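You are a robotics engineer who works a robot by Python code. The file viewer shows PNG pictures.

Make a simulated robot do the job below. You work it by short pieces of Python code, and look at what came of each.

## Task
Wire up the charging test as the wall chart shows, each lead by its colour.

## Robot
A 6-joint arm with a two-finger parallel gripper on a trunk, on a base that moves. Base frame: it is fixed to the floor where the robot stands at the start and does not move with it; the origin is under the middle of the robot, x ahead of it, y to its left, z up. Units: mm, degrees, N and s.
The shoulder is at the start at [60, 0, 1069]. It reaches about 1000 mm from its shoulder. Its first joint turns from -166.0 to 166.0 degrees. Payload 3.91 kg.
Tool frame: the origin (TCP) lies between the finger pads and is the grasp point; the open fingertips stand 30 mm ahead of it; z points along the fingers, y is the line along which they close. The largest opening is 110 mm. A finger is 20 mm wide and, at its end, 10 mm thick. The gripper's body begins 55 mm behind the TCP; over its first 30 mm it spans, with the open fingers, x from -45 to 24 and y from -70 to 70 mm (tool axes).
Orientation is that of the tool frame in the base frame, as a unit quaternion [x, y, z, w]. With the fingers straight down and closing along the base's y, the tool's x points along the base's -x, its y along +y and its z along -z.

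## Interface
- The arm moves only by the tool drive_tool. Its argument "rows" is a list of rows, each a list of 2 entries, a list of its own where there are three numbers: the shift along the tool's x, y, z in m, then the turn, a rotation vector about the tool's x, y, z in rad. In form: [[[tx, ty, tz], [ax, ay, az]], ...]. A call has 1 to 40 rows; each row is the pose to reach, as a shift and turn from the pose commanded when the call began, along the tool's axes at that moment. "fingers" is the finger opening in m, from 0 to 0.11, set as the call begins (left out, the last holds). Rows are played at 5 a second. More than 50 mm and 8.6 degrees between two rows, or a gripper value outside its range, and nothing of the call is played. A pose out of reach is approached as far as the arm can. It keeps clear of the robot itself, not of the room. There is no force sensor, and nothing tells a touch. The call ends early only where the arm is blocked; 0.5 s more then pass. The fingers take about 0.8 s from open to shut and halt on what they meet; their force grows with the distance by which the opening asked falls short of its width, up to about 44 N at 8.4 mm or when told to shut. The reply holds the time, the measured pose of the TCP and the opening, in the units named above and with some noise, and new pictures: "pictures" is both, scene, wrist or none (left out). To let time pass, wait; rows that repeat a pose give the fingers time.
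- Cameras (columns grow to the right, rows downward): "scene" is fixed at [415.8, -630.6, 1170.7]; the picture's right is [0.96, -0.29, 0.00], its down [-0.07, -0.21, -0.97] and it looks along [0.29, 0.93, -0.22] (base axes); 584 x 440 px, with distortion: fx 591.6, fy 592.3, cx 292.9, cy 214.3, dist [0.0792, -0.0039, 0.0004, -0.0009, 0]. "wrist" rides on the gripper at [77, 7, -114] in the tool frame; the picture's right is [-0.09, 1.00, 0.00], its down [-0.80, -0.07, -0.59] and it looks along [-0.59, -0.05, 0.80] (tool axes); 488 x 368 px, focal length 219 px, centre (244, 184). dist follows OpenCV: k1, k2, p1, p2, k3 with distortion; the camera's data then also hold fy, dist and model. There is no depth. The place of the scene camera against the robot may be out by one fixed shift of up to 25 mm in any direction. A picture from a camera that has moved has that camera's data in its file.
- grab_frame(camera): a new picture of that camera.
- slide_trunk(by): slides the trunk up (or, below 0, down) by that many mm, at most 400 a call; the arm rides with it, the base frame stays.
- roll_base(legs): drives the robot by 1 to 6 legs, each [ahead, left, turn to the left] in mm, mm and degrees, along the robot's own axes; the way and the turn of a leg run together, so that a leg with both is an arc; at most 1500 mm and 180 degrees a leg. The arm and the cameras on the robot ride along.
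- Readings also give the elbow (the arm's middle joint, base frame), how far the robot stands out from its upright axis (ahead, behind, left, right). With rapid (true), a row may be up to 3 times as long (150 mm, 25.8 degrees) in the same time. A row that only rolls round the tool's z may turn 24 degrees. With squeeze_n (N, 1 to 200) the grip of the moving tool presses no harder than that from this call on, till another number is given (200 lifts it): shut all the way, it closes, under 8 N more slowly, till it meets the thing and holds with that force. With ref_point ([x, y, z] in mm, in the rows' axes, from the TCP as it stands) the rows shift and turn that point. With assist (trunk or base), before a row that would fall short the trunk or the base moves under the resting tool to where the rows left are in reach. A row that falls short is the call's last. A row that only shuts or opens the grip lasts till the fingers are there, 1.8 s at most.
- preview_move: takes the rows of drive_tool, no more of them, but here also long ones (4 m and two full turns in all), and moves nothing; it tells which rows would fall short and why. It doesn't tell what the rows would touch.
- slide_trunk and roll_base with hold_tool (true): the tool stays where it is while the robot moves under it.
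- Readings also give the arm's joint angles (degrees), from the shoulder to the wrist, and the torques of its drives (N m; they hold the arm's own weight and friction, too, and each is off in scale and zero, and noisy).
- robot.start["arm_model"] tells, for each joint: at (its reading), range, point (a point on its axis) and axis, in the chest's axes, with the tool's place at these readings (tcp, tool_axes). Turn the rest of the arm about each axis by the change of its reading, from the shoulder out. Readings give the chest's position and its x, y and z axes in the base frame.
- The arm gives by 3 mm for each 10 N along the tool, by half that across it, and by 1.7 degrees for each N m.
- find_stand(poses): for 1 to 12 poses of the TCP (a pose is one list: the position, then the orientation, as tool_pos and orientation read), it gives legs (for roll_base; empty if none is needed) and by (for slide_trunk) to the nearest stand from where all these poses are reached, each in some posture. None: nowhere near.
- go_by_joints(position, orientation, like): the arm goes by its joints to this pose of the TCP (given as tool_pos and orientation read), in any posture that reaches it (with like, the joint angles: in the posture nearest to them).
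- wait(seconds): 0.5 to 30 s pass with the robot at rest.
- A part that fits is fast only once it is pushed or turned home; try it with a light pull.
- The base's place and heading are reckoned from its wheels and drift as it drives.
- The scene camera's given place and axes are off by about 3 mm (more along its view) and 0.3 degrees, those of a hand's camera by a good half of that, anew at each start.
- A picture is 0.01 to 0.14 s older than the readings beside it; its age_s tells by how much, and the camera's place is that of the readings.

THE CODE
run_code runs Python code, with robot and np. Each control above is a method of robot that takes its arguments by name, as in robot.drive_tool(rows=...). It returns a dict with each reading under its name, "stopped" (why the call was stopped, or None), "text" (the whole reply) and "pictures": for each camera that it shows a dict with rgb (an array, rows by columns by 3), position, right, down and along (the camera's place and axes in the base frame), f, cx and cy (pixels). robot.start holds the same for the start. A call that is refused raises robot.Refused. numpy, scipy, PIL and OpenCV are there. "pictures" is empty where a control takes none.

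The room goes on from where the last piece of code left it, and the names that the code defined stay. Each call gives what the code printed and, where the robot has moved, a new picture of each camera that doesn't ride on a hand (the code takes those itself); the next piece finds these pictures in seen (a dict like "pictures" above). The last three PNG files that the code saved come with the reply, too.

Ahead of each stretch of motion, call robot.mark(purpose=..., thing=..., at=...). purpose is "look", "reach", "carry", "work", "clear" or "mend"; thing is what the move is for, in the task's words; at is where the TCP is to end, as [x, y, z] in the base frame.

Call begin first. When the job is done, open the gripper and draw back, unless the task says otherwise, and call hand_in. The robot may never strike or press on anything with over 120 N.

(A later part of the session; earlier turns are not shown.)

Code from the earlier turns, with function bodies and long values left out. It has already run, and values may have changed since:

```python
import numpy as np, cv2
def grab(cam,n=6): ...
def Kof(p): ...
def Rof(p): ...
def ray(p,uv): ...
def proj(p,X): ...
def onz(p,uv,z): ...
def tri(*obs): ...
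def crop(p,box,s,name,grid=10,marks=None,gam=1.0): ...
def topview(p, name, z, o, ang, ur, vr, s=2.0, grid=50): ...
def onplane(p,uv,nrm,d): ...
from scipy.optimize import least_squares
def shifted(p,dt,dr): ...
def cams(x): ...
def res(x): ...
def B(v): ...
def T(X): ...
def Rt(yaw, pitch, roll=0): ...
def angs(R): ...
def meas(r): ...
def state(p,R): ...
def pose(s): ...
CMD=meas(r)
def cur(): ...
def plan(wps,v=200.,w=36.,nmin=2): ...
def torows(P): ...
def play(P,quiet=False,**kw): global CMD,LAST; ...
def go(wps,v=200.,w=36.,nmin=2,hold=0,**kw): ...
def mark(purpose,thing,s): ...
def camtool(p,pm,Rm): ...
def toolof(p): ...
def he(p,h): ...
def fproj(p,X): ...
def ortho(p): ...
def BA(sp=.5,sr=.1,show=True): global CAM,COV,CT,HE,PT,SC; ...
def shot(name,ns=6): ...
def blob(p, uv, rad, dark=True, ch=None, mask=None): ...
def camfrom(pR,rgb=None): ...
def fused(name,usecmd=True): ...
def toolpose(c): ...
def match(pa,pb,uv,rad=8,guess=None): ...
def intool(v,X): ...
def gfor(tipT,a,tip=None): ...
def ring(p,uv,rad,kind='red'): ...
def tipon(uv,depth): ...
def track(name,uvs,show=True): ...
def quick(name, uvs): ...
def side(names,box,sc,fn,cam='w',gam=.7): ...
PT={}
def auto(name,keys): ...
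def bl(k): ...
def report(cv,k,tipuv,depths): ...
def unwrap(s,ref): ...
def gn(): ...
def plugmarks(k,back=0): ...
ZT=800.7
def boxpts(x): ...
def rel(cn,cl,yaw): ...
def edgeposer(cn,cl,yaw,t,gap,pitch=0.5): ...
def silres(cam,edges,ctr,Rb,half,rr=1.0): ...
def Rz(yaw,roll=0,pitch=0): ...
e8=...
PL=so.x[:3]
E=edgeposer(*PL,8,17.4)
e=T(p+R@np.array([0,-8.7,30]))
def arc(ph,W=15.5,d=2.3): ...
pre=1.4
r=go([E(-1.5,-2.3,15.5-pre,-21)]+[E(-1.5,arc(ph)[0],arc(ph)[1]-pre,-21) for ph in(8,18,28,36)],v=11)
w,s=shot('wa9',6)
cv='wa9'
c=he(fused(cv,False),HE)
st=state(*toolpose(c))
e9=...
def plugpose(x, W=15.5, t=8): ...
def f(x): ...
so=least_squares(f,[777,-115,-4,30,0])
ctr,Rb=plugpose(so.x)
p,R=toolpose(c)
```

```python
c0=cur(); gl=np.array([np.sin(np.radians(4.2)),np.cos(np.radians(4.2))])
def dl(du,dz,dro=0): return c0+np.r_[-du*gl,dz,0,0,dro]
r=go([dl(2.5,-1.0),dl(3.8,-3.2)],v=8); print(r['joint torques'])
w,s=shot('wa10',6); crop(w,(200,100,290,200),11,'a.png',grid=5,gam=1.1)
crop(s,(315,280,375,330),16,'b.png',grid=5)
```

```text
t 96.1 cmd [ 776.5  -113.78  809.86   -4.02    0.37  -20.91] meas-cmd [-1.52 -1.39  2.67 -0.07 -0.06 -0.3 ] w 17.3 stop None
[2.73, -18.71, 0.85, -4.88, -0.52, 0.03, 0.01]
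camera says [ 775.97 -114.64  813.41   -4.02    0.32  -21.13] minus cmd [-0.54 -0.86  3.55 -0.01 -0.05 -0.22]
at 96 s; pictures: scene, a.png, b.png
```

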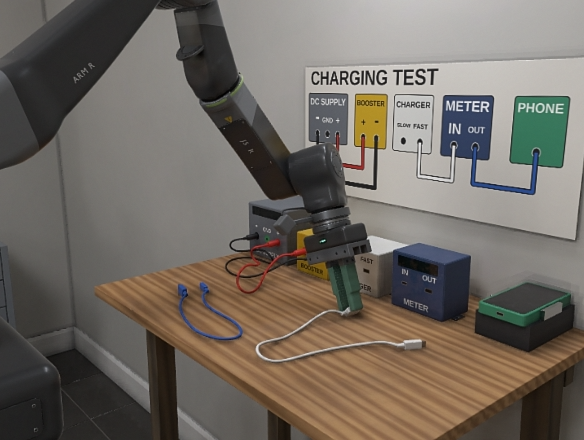

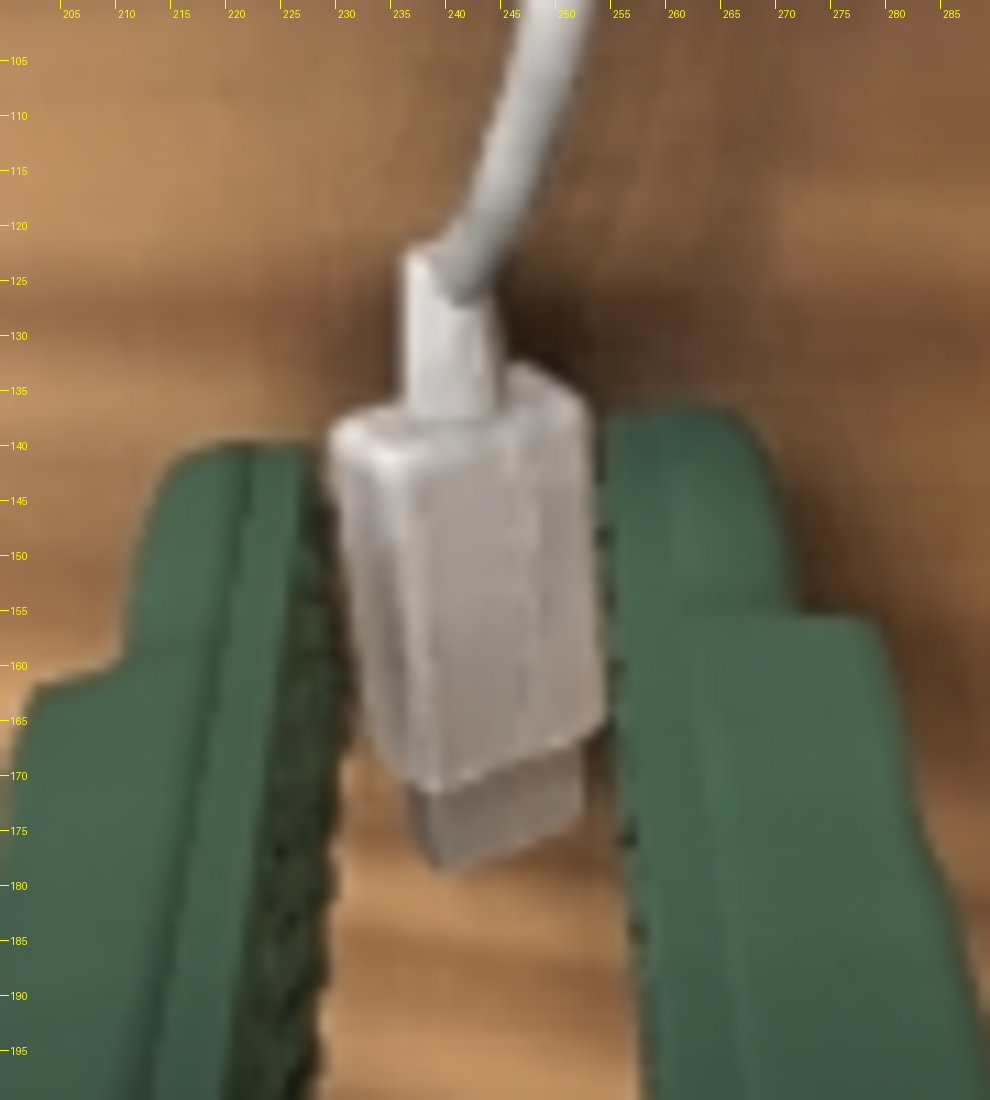

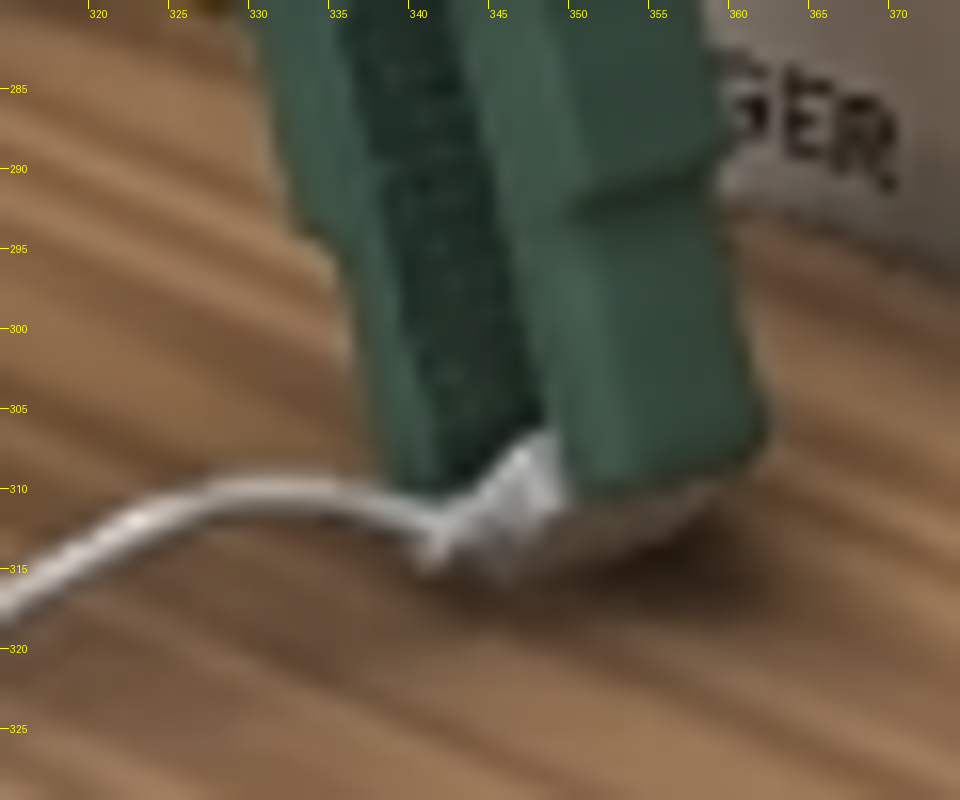

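```python
cv='wa10'; c=he(fused(cv,False),HE); CAM[cv]=c; st=state(*toolpose(c))
crop(w,(220,115,265,185),16,'a.png',grid=5,gam=1.0)
e10=[((253,139),(254.7,163)),((241,170.9),(253,166)),((230.5,137.7),(235,136.3)),((248,132.7),(251.5,135.2)),((229.4,141),(232.5,164)),((233.5,166.8),(237,170.6))]
def f(x):
    ctr,Rb=plugpose(x); K=[ctr+Rb@np.array([a,3.75,7.5]) for a in(-11,11)]
    uv=proj(c,K); a=np.array([235.2,143]);b=np.array([237.8,168]); m=np.array([b[1]-a[1],a[0]-b[0]]);m/=np.linalg.norm(m)
    return silres(c,e10,ctr,Rb,[12.5,4.1,7.75])+[x[4]*.3]+list((uv-a)@m*.3)
so=least_squares(f,[777,-115,-4,40,0]); print(so.x,so.fun,st)
ctr,Rb=plugpose(so.x); p,R=toolpose(c)
for nm,q in {'K':(4,7.75),'D':(-4,7.75),'B':(4,-7.75),'P':(-4,-7.75)}.items():
    X=ctr+Rb@np.array([0,*q]); print(nm,'tool',R.T@(X-p),'bench',T(X)-[0,0,ZT])
for y in(-8.65,8.65,18.65): print(y,T(p+R@np.array([0,y,30]))-[0,0,ZT])
```

```text
[ 777.18 -116.14   -3.38   39.34   -0.09] [-0.13  0.13  0.05 -0.04  0.15 -0.19 -0.03 -0.27 -0.01] [ 775.48 -114.91  812.97   -4.05    0.32  -21.17]
K tool [-1.82 -4.43 23.69] bench [ 777.07 -117.96   16.97]
D tool [-1.86 -8.37 30.65] bench [ 776.7  -124.13   11.9 ]
B tool [-1.66  9.06 31.32] bench [ 777.65 -108.15    4.98]
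P tool [-1.7   5.12 38.28] bench [ 777.28 -114.32   -0.09]
-8.65 [ 774.85 -124.03   12.6 ]
8.65 [ 775.99 -107.94    6.35]
18.65 [776.65 -98.64   2.74]
at 96 s; pictures: a.png
```

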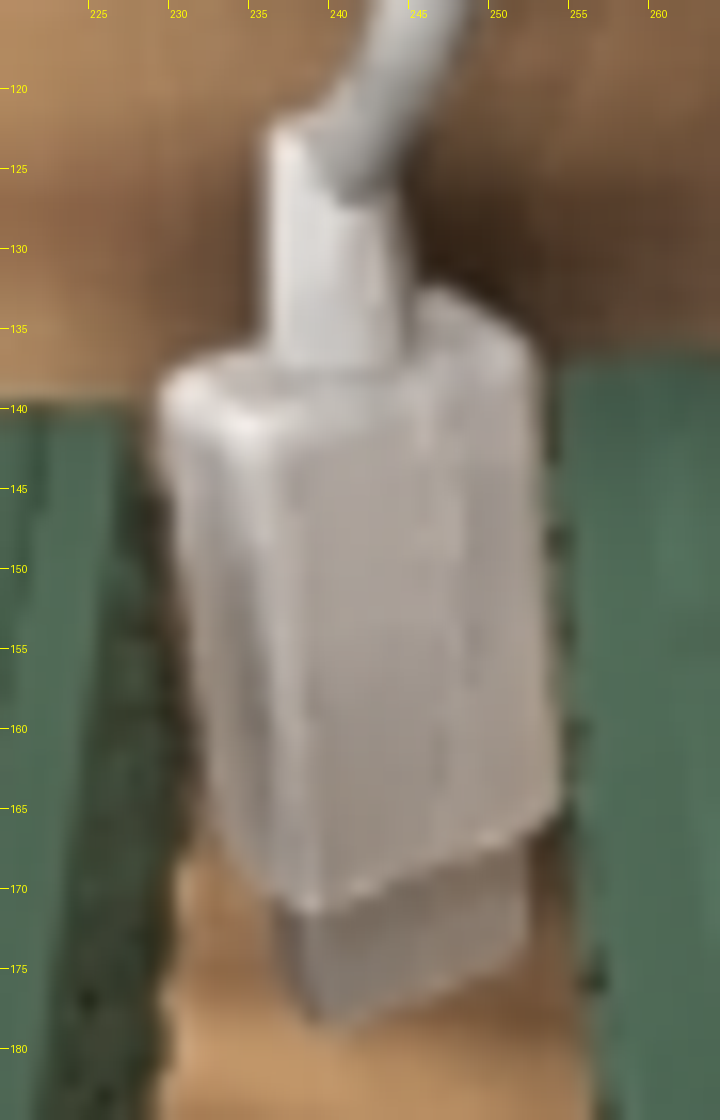

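```python
c0=cur(); r=go([dl(-3,0)],nmin=1,hold=1,fingers=20.5); print(r['joint torques'])
w,s=shot('wa11',6); crop(w,(215,110,275,190),14,'a.png',grid=5,gam=1.0)
crop(s,(315,280,375,330),16,'b.png',grid=5)
```

```text
t 96.9 cmd [ 776.72 -110.79  809.86   -4.02    0.37  -20.91] meas-cmd [-2.33 -3.    0.19 -0.   -0.32 -0.39] w 20.0 stop None
[0.25, -21.16, 0.93, -5.72, -0.4, -0.15, -0.01]
camera says [ 775.37 -113.59  810.99   -3.97    0.14  -21.24] minus cmd [-1.35 -2.8   1.14  0.05 -0.23 -0.33]
at 97 s; pictures: scene, a.png, b.png
```

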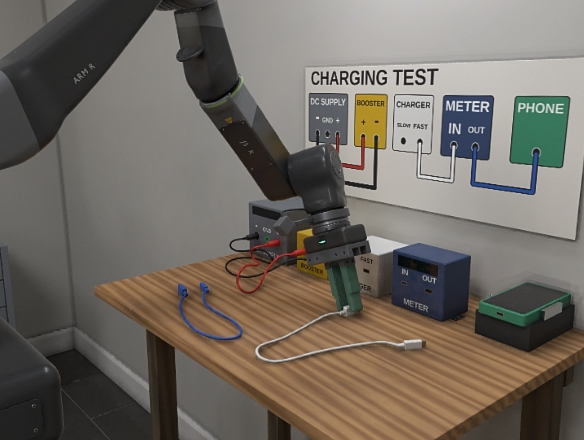

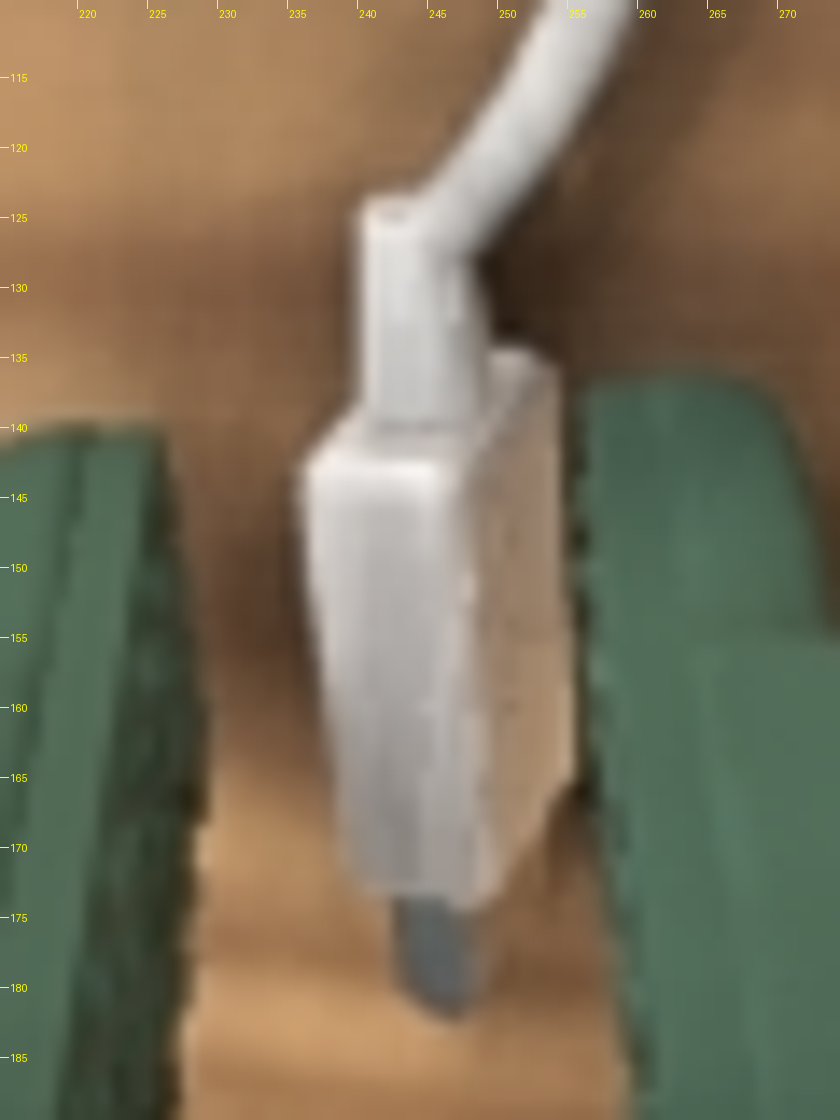

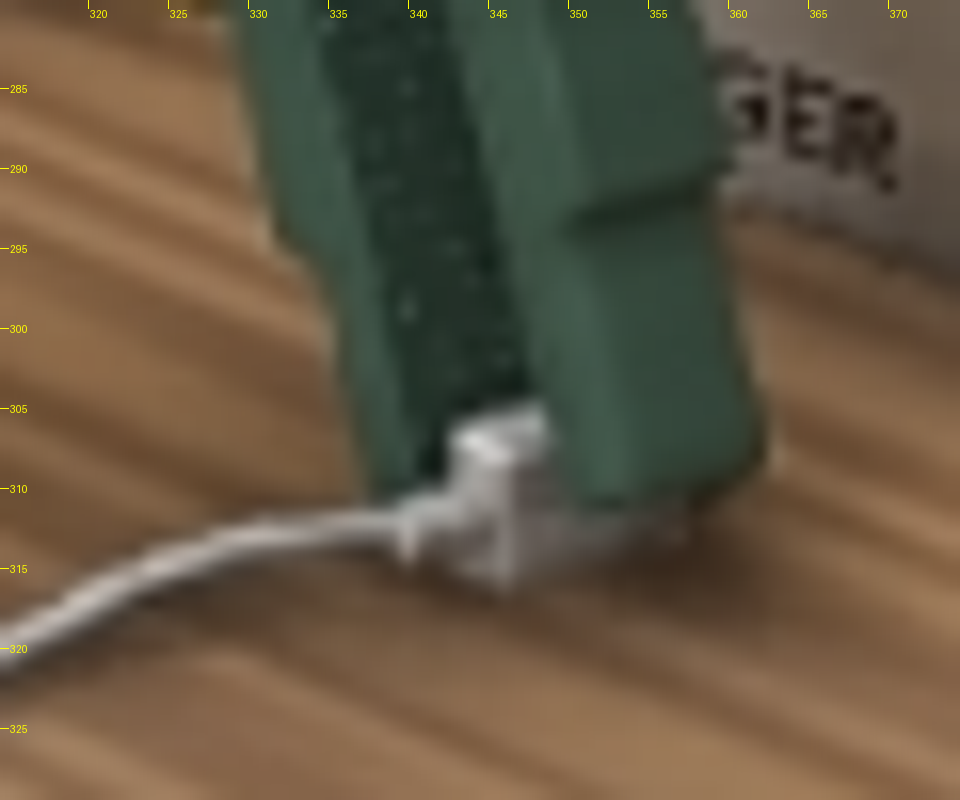

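```python
cv='wa11'; c=he(fused(cv,False),HE); CAM[cv]=c; st=state(*toolpose(c)); off=st-cur()
e11=[((254.6,138),(255.6,163)),((241,173.6),(247,174.3)),((250.3,173),(255,166)),((236.6,141.6),(239.7,138.8)),((250,134.3),(252,134.4)),((235.9,145),(239,171))]
so=least_squares(lambda x:silres(c,e11,*plugpose(x),[12.5,4.1,7.75])+[x[4]*.3,x[3]*.05],[777,-111,-4,1,0]); print(so.x,so.fun,st,off)
```

```text
[ 777.03 -110.9    -6.36   -1.6     0.28] [-0.06  0.03  0.12 -0.06  0.14  0.1   0.09 -0.08] [ 774.88 -113.69  810.52   -3.99    0.1   -21.27] [-1.84 -2.9   0.66  0.03 -0.28 -0.36]
at 97 s; pictures: none, as the robot has not moved
```

```python
PL=np.array([777.0,-111.0,-5.3]); E=edgeposer(*PL,8,17.4); RO=-19
mark('mend','white lead, tilt USB-A plug between the fingers again',E(-1.5,9.5,8.7,RO))
r=go([E(-1.5,5,18,-20.5,gap=20),E(-1.5,-2,19,RO),E(-1.5,-4,16.6,RO)],v=35,w=30)
r=play([CMD],fingers=17)
w,s=shot('wa12',4); crop(w,(215,110,275,190),14,'a.png',grid=5,gam=1.0)
```

```text
t 98.0 cmd [778.17 -98.79 816.64  -5.33   0.78 -18.64] meas-cmd [-0.17 -3.15  0.19  0.17 -0.11 -0.12] w 20.2 stop None
t 98.9 cmd [778.17 -98.79 816.64  -5.33   0.78 -18.64] meas-cmd [-1.02 -2.34 -0.31  0.17 -0.11 -0.12] w 17.1 stop None
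camera says [ 778.75 -101.78  816.74   -5.04    0.66  -18.7 ] minus cmd [ 0.58 -2.98  0.09  0.29 -0.12 -0.06]
at 99 s; pictures: scene, a.png
```

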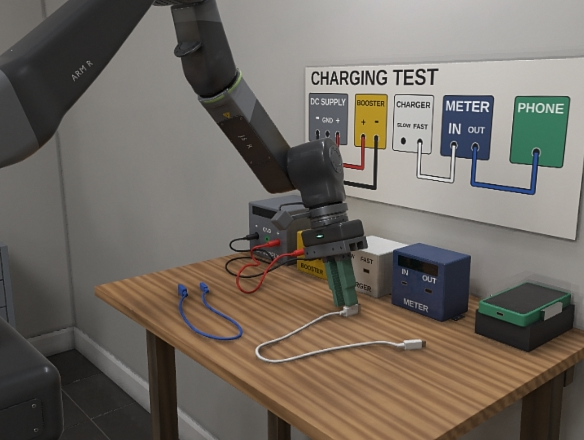

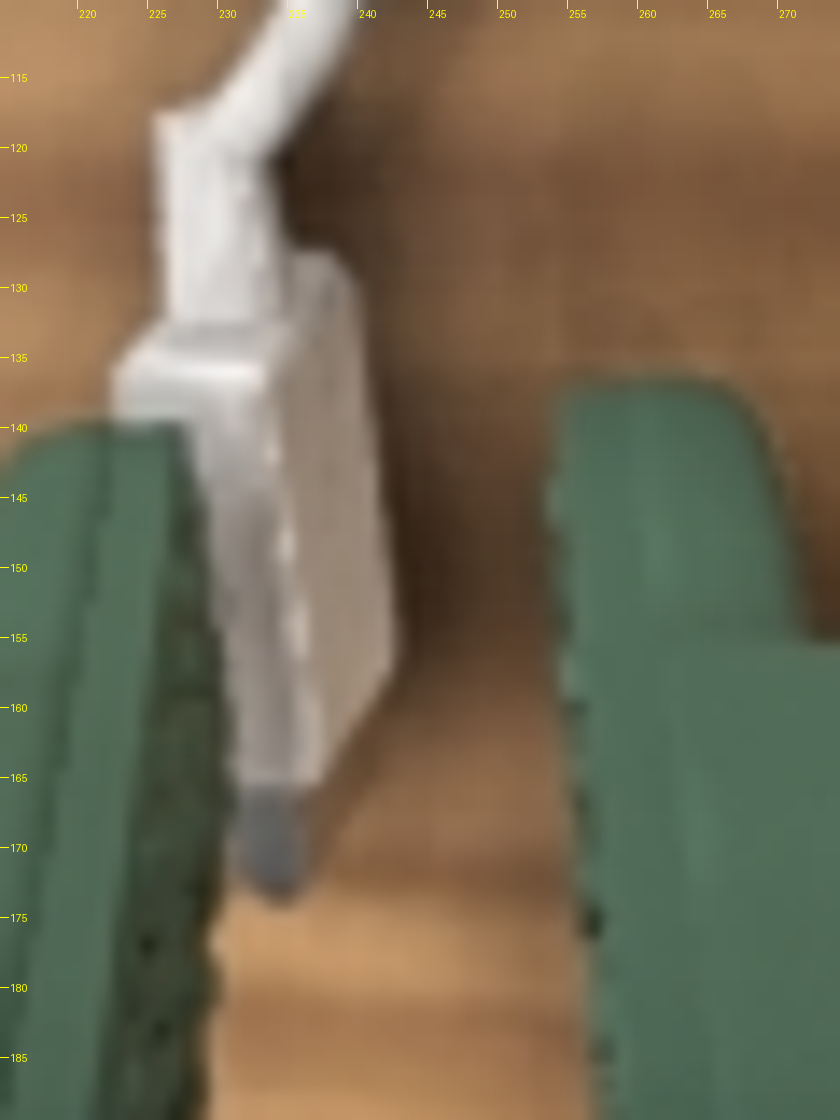

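```python
cv='wa12'; c=he(fused(cv,False),HE); CAM[cv]=c; st=state(*toolpose(c)); off=st-cur()
e12=[((240.3,131),(243.2,154)),((231.5,165.7),(236.5,165.6)),((238,164.3),(242.8,157.5)),((223,135.6),(226,132.7)),((236,127.3),(238,127.4))]
so=least_squares(lambda x:silres(c,e12,B([x[0],x[1],ZT+7.75+x[3]]),Rz(x[2]),[12.5,4.13,7.75])+[x[3]*.3],[*PL,0]); print(so.x,so.fun,st)
PL=so.x[:3]; E=edgeposer(*PL,8,17.1); aa=-2.0; dd=4.2; pre=1.3
P=plan([E(aa,-dd,15.5-pre,RO)],v=8); P=P+[P[-1]]; play(P,quiet=True)
r=go([E(aa,arc(ph,d=dd)[0],arc(ph,d=dd)[1]-pre,RO) for ph in(8,18,28,38,46)],v=13); print(r['joint torques'])
w,s=shot('wa13',4); crop(w,(215,110,275,190),14,'a.png',grid=5,gam=1.0)
crop(s,(315,280,375,330),16,'b.png',grid=5)
```

```text
[ 777.25 -110.92   -4.25   -0.25] [-0.17 -0.02 -0.08 -0.34  0.21 -0.08] [ 777.95 -101.46  816.54   -5.1     0.67  -18.73]
t 101.1 cmd [ 775.22 -111.27  813.35   -4.48    0.61  -18.91] meas-cmd [ 0.5  -2.18  0.97 -0.01 -0.26 -0.42] w 17.2 stop None
[0.92, -22.41, 0.96, -6.02, -0.76, 0.03, 0.0]
camera says [ 774.29 -112.36  816.13   -4.38    0.3   -19.21] minus cmd [-0.93 -1.1   2.79  0.1  -0.31 -0.3 ]
at 101 s; pictures: scene, a.png, b.png
```

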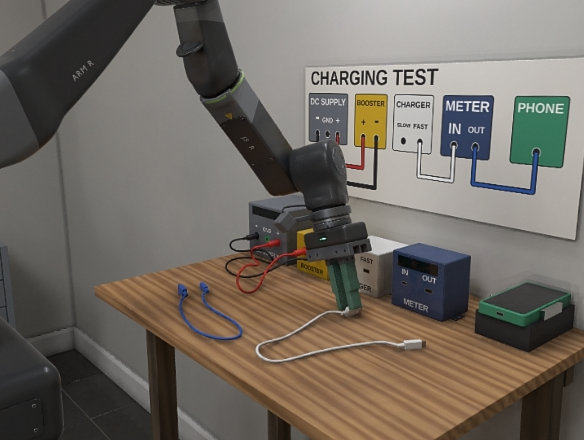

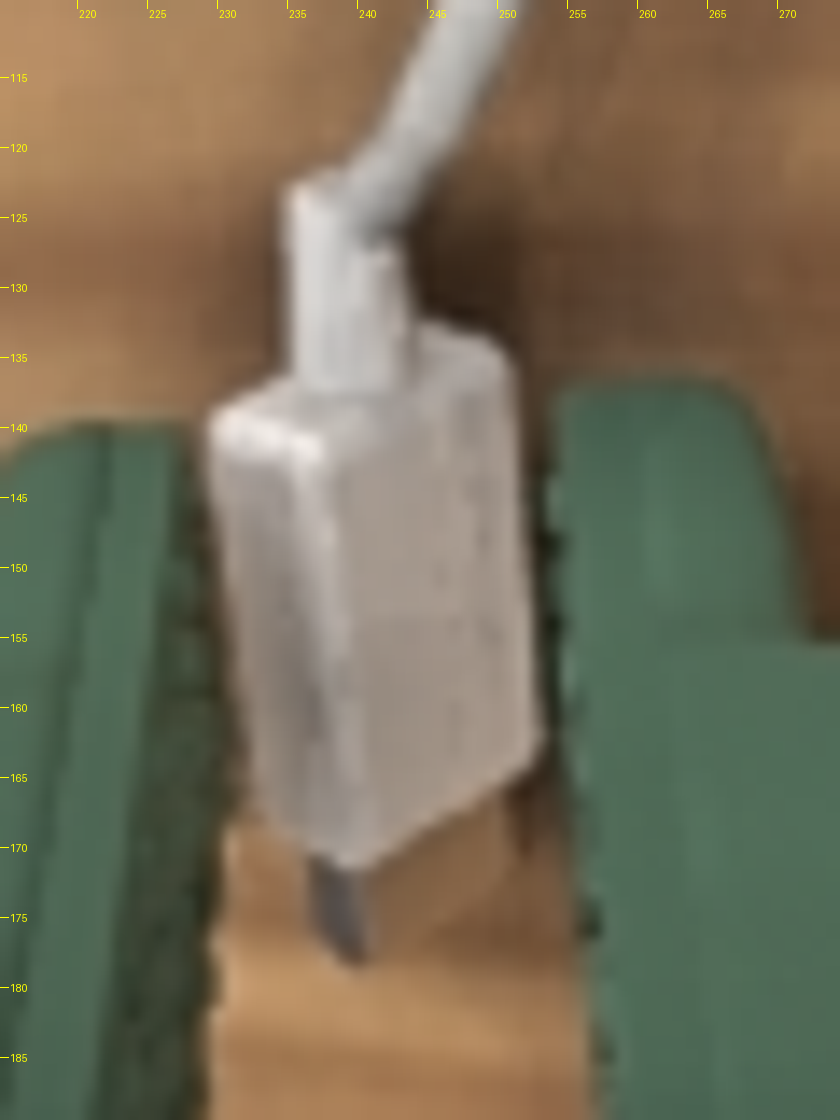

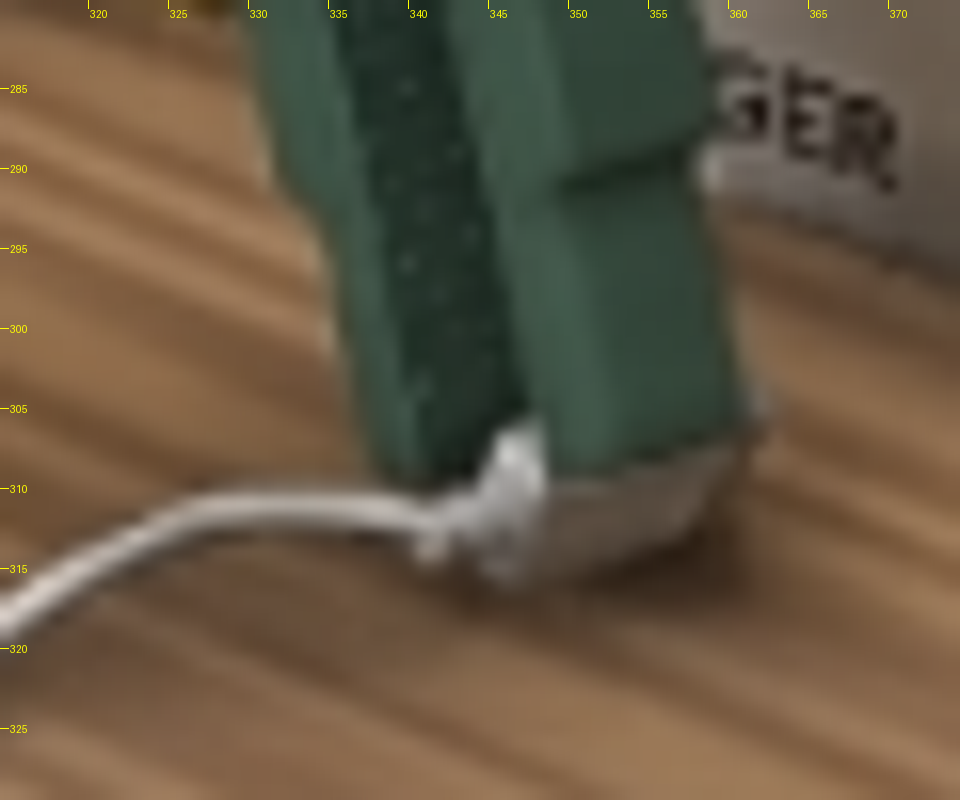

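```python
c0=cur(); gl=np.array([np.sin(np.radians(4.3)),np.cos(np.radians(4.3))])
go([dl(-1.0,-1.2)],nmin=1,quiet=True)
r=play([CMD],fingers=20.3); print(r['joint torques'])
w,s=shot('wa14',4); side(['wa13','wa14'],(215,110,275,190),11,'a.png',gam=1.0)
crop(s,(315,280,375,330),16,'b.png',grid=5)
```

```text
t 102.5 cmd [ 775.29 -110.27  812.15   -4.48    0.61  -18.91] meas-cmd [-1.54 -2.41 -0.25 -0.06  0.02 -0.23] w 20.9 stop None
[1.03, -22.9, 0.99, -6.39, -0.85, 0.11, -0.01]
camera says [ 774.8  -112.7   813.73   -4.63    0.63  -19.07] minus cmd [-0.49 -2.43  1.59 -0.15  0.02 -0.16]
at 103 s; pictures: scene, a.png, b.png
```

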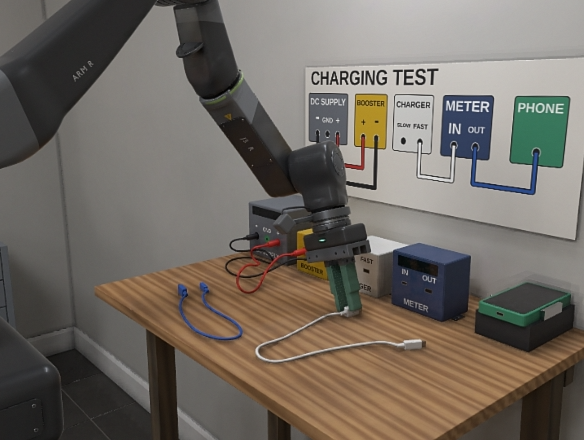

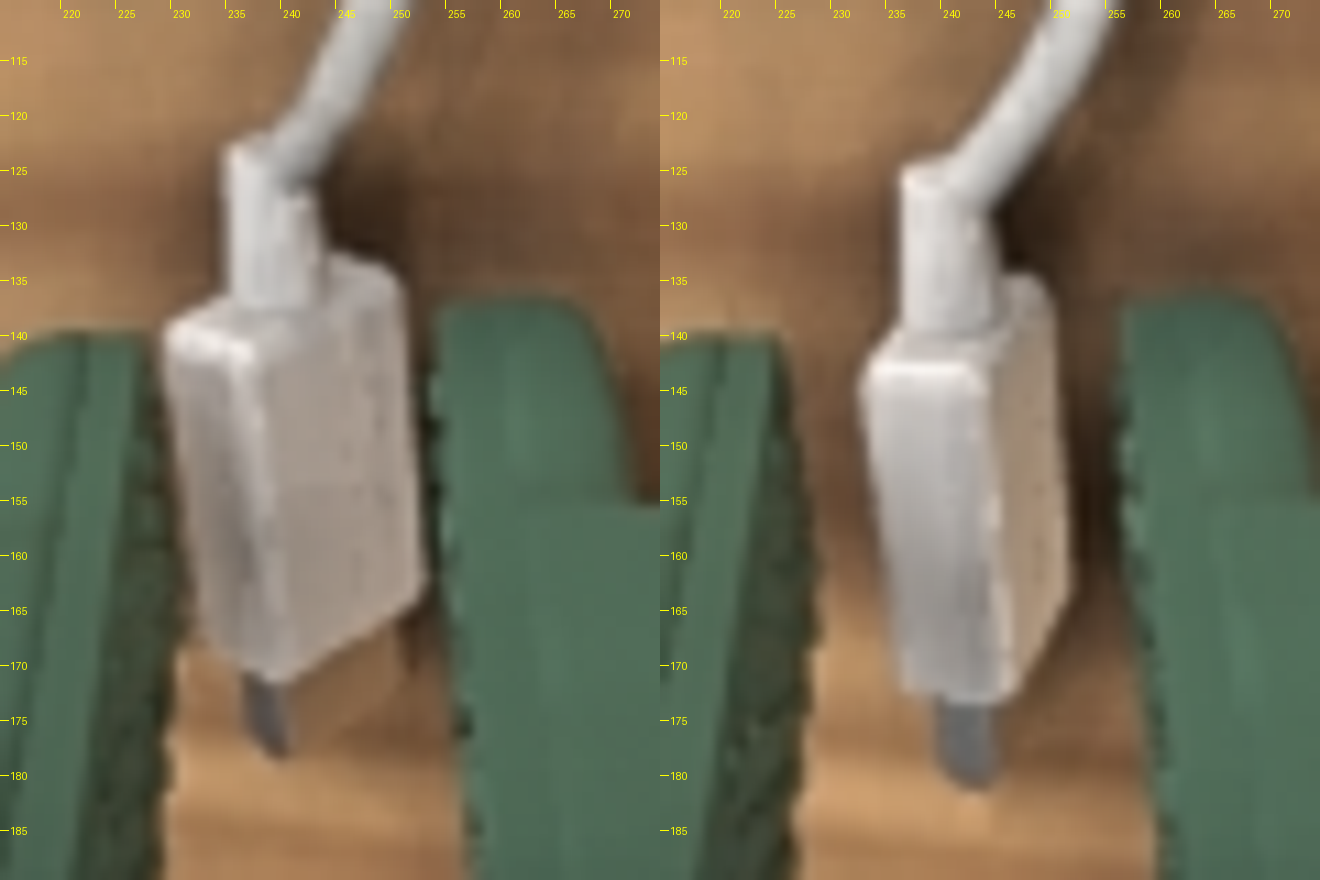

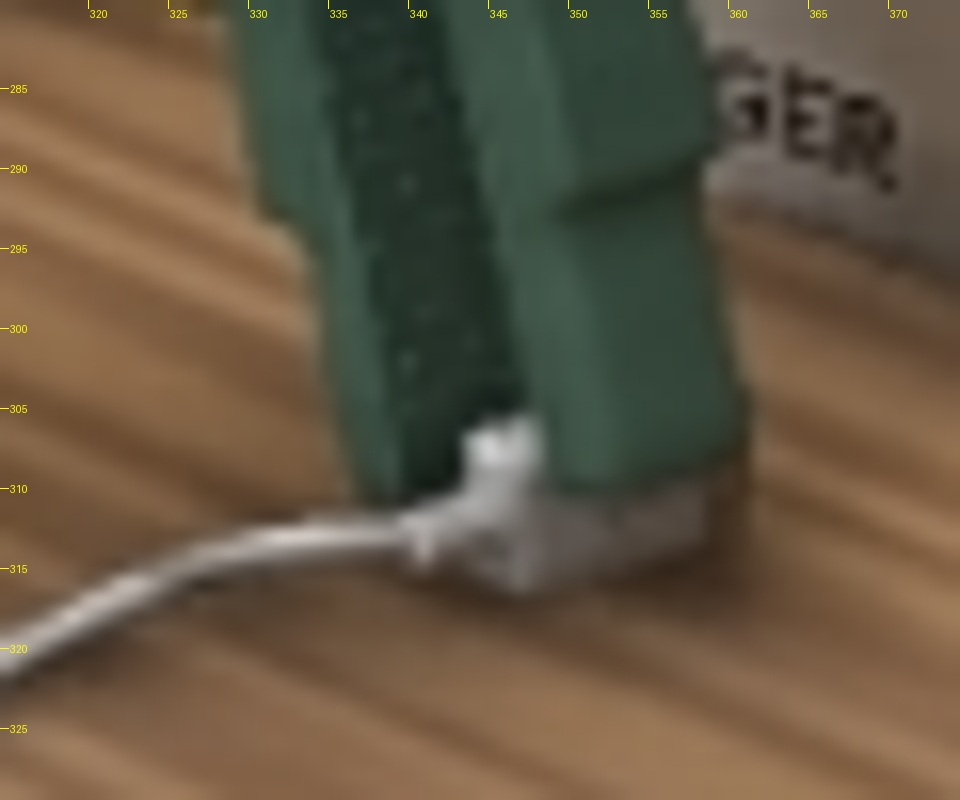

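```python
cv='wa14'; c=he(fused(cv,False),HE); CAM[cv]=c; st=state(*toolpose(c)); off=st-cur()
e14=[((250.6,138),(252.2,161)),((238,172.8),(245,173.5)),((247.3,172),(251.8,164.5)),((233.3,142.6),(236.2,139.7)),((246.5,134.3),(248.5,134.4)),((232.7,146),(236.3,170))]
so=least_squares(lambda x:silres(c,e14,*plugpose(x),[12.5,4.1,7.75])+[x[4]*.3,x[3]*.2],[777,-111,-4,0.1,0]); print(so.x,so.fun,st,off)
PL=so.x[:3].copy(); PL[2]=(PL[2]-4.3)/2; RO=-20.5; GAP=18.6
E=edgeposer(*PL,8,GAP); aa=-2.0
mark('mend','white lead, tilt USB-A plug between the fingers again',E(aa,7.5,8.7,-18))
r=go([E(aa,4.5,18,RO),E(aa,-1,18.5,RO),E(aa,-2.5,16.8,RO)],v=35,w=30,fingers=18.4)
w,s=shot('wa15',2); crop(w,(215,110,275,190),14,'a.png',grid=5,gam=1.0)
```

```text
[ 777.75 -113.58   -5.79    0.13    0.1 ] [-0.2   0.02  0.08 -0.26  0.26  0.06  0.03  0.03] [ 774.28 -112.69  812.81   -4.59    0.63  -19.1 ] [-1.01 -2.42  0.67 -0.11  0.02 -0.2 ]
t 104.0 cmd [ 777.47 -102.75  816.39   -4.94    0.48  -20.3 ] meas-cmd [ 0.34 -1.45 -0.67 -0.16  0.13 -0.22] w 18.6 stop None
camera says [ 776.97 -106.22  816.82   -5.16    0.67  -20.48] minus cmd [-0.5  -3.47  0.43 -0.22  0.19 -0.17]
at 104 s; pictures: scene, a.png
```

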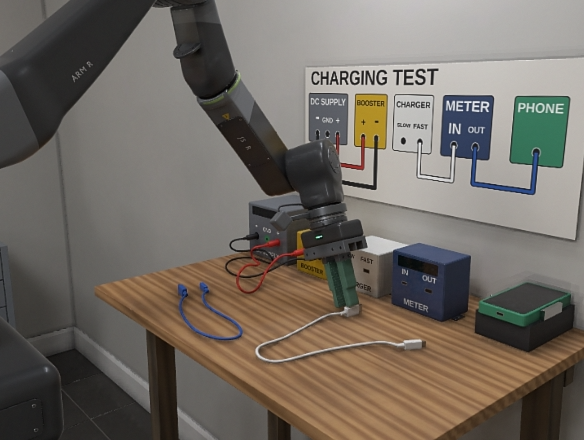

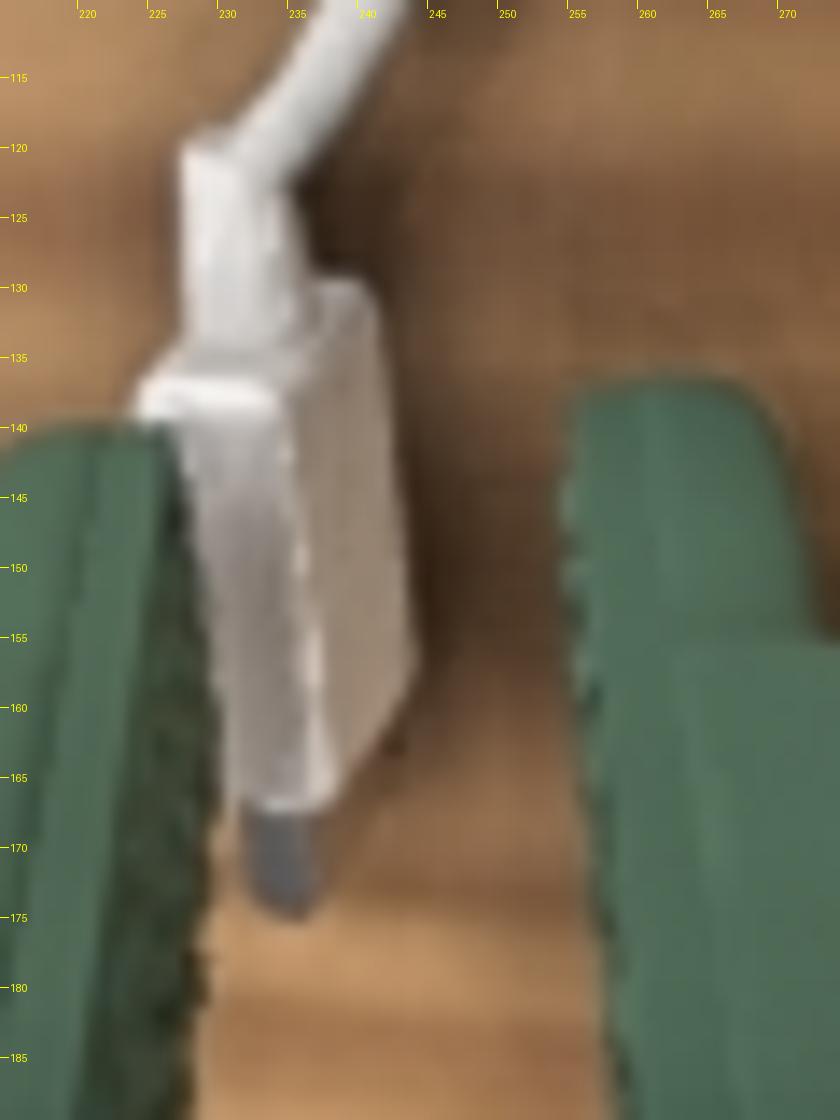

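```python
cv='wa15'; c=he(fused(cv,False),HE); CAM[cv]=c; st=state(*toolpose(c)); off=(st-cur()+off)/2
E=edgeposer(*PL,8,GAP); pre=1.4
go([E(aa,-2.5,15.5-pre,RO),E(aa,.5,15.6-pre,RO)],v=8,quiet=True); shot('wa16',1)
go([E(aa,3.5,15.3-pre,RO),E(aa,7,14.0-pre,RO),E(aa,8.3,11.3,RO)],v=12,quiet=True); shot('wa17',1)
r=go([E(aa,8.3,8.8,-19)],v=6); print(r['joint torques'])
w,s=shot('wa18',4); side(['wa16','wa17','wa18'],(218,112,264,188),11,'a.png',gam=1.0)
crop(s,(315,280,375,330),16,'b.png',grid=5)
```

```text
camera says [ 776.48 -108.65  815.27   -5.17    0.68  -20.62] minus cmd [-0.26 -2.93  1.09 -0.27  0.27 -0.32]
camera says [ 775.41 -115.95  810.3    -4.97    0.26  -20.58] minus cmd [-0.64 -2.46 -0.98 -0.07 -0.15 -0.28]
t 107.7 cmd [ 776.05 -113.48  809.04   -4.9     0.41  -18.8 ] meas-cmd [-1.72 -2.01 -0.16  0.07 -0.19 -0.25] w 18.9 stop None
[1.02, -22.13, 0.96, -5.83, -0.72, 0.32, 0.0]
camera says [ 776.59 -115.73  810.15   -4.94    0.24  -18.98] minus cmd [ 0.54 -2.25  1.11 -0.04 -0.17 -0.17]
at 108 s; pictures: scene, a.png, b.png
```

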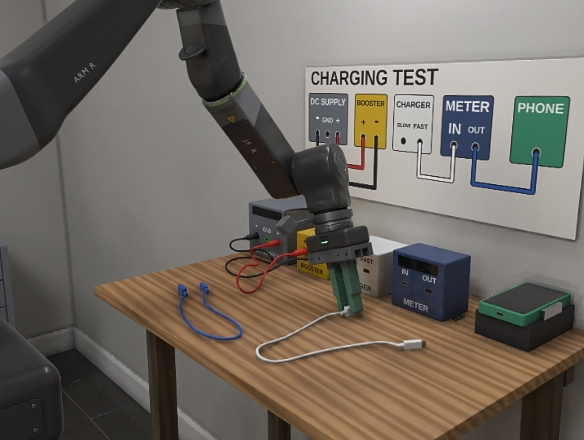

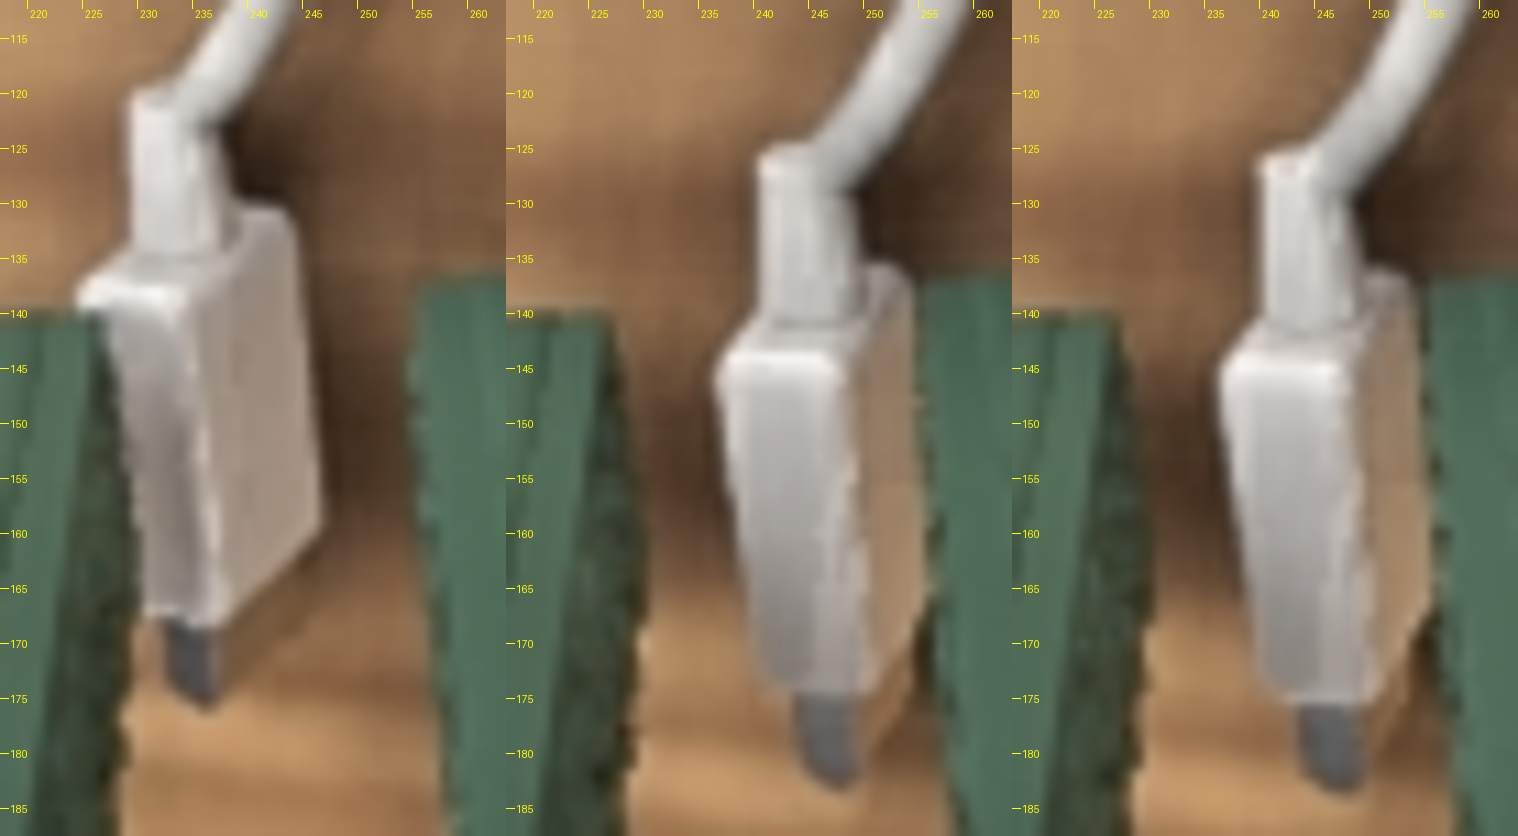

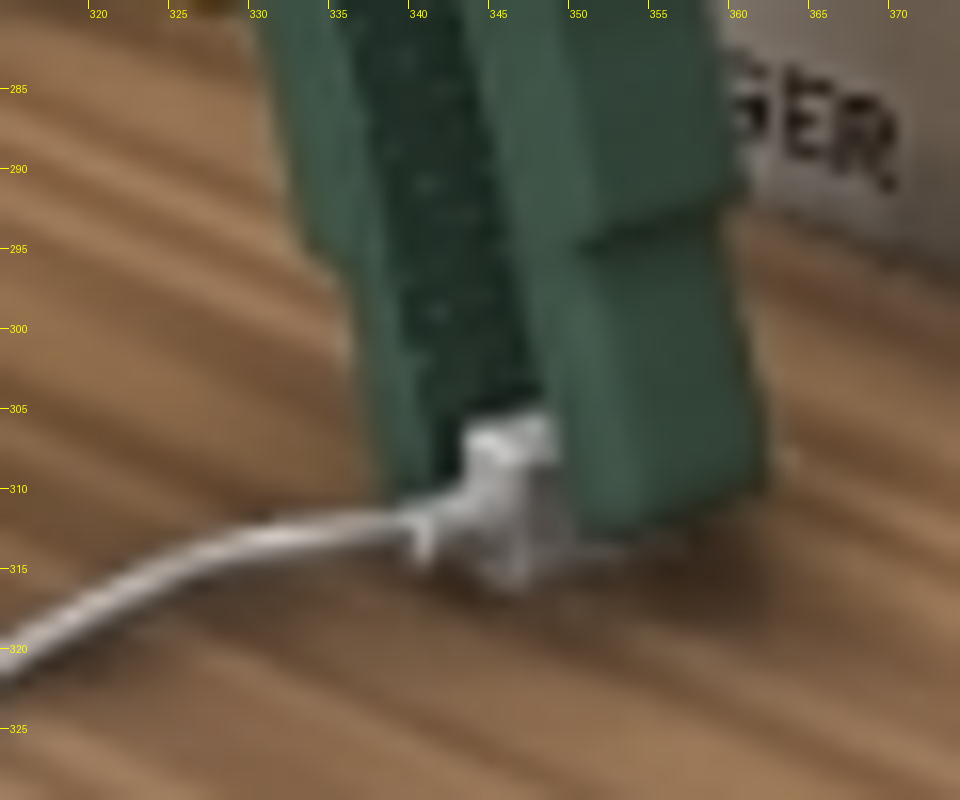

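```python
cv='wa18'; c=he(fused(cv,False),HE); CAM[cv]=c; st=state(*toolpose(c)); off=st-cur()
e18=[((254.3,140),(255.7,163)),((243,175.3),(249,175.7)),((251.3,174),(255.3,167)),((237.2,144.2),(240,141.3)),((250,135.8),(252,135.9)),((236.4,147),(240,172))]
so=least_squares(lambda x:silres(c,e18,*plugpose(x),[12.5,4.1,7.75])+[x[4]*.3,x[3]*.2],[777,-111,-4,0.1,0]); print(so.x,so.fun,st,off)
PL=so.x[:3].copy(); off[2]=0.3
E=edgeposer(*PL,8,0); aa=0
mark('mend','white lead, press USB-A plug over with closed fingers',E(aa,16,6.8,0))
go([E(aa,-5,20,-15),E(aa,-7,27,-5)],v=45,w=36,quiet=True)
go([E(aa,-8.4,25,15),E(aa,-8.4,20.5,20)],v=45,w=36,fingers=0)
w,s=shot('wa19',2); crop(w,(205,110,285,190),12,'a.png',grid=5,gam=1.0); crop(s,(315,280,375,330),16,'b.png',grid=5)
```

```text
[ 778.76 -112.5    -5.38    0.19   -0.24] [-0.27 -0.06  0.02 -0.38  0.24  0.03 -0.07  0.04] [ 775.46 -115.61  809.51   -4.88    0.23  -19.02] [-0.59 -2.13  0.48  0.01 -0.18 -0.21]
t 111.6 cmd [ 779.64 -107.01  823.72   -5.39    0.68   20.21] meas-cmd [-1.12 -0.65  0.65 -0.09 -0.11 -0.  ] w 0.0 stop None
camera says [ 779.78 -108.5   824.76   -5.48    0.52   20.26] minus cmd [ 0.14 -1.48  1.05 -0.08 -0.15  0.04]
at 112 s; pictures: scene, a.png, b.png
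```

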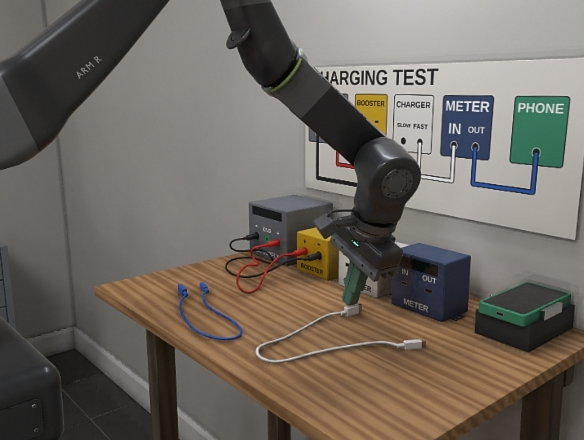

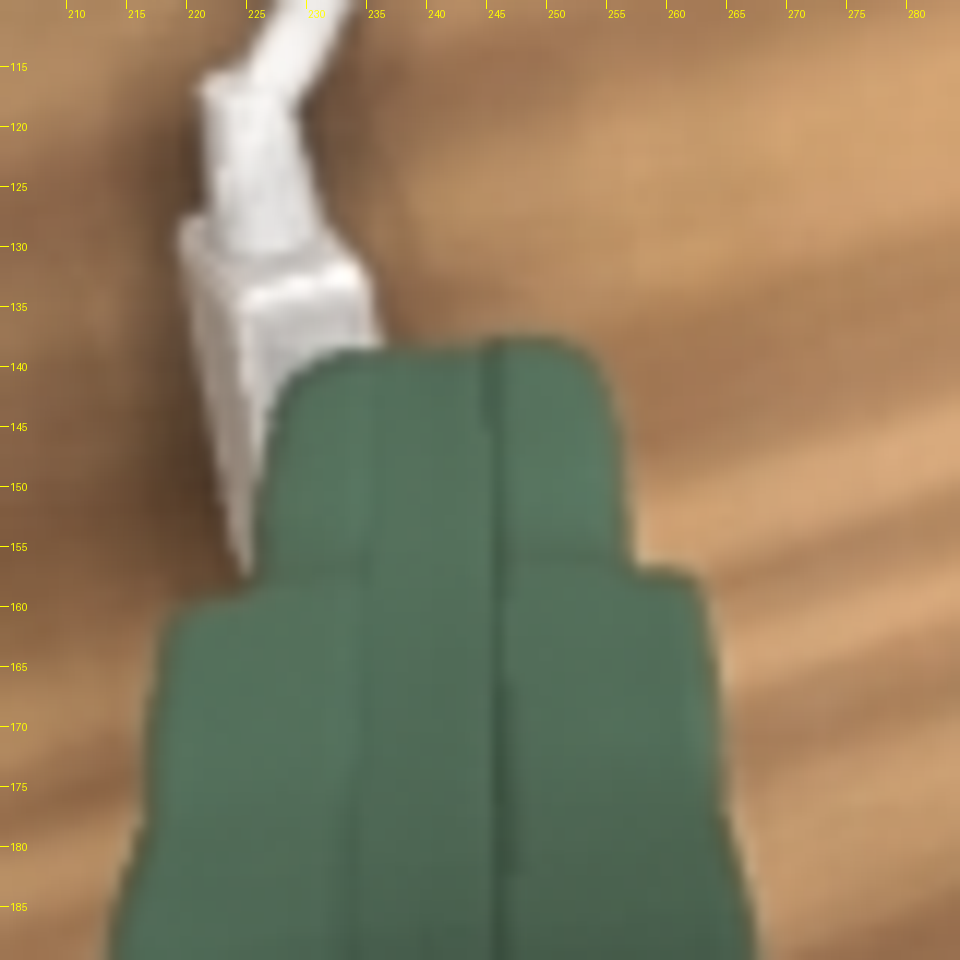

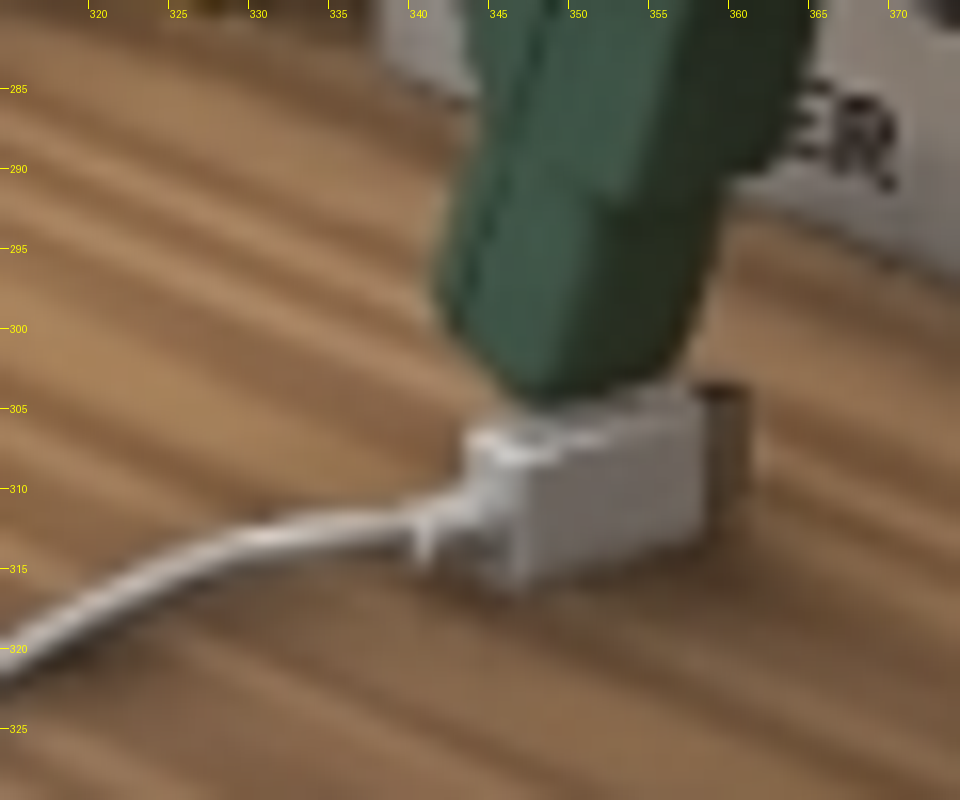

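```python
off=(off+state(*toolpose(he(fused('wa19',False),HE)))-cur())/2; E=edgeposer(*PL,8,0)
go([E(aa,-7.6,16.4,20),E(aa,-2,15.4,20),E(aa,3,14.7,18),E(aa,11,12.8,10)],v=14,w=14,quiet=True); shot('wa20',2)
r=go([E(aa,15,9.5,4),E(aa,16,6.8,0)],v=14,w=14); print(r['joint torques'])
w,s=shot('wa21',4); side(['wa20','wa21'],(205,105,285,190),9,'a.png',gam=1.0); side(['wa20','wa21'],(325,285,375,325),14,'b.png',cam='s',gam=.9)
```

```text
camera says [ 777.06 -127.26  816.41   -5.58    0.47   10.21] minus cmd [-0.76 -0.91  0.53 -0.24 -0.19  0.12]
t 115.3 cmd [ 777.4  -130.82  809.93   -5.34    0.66    0.1 ] meas-cmd [-0.25 -0.7   2.47 -0.17 -0.09 -0.19] w 0.0 stop None
[0.23, -20.64, 0.94, -7.14, -0.61, -0.19, 0.06]
camera says [ 777.56 -132.37  812.12   -5.55    0.66   -0.13] minus cmd [ 0.17 -1.55  2.19 -0.2   0.01 -0.23]
at 115 s; pictures: scene, a.png, b.png
```

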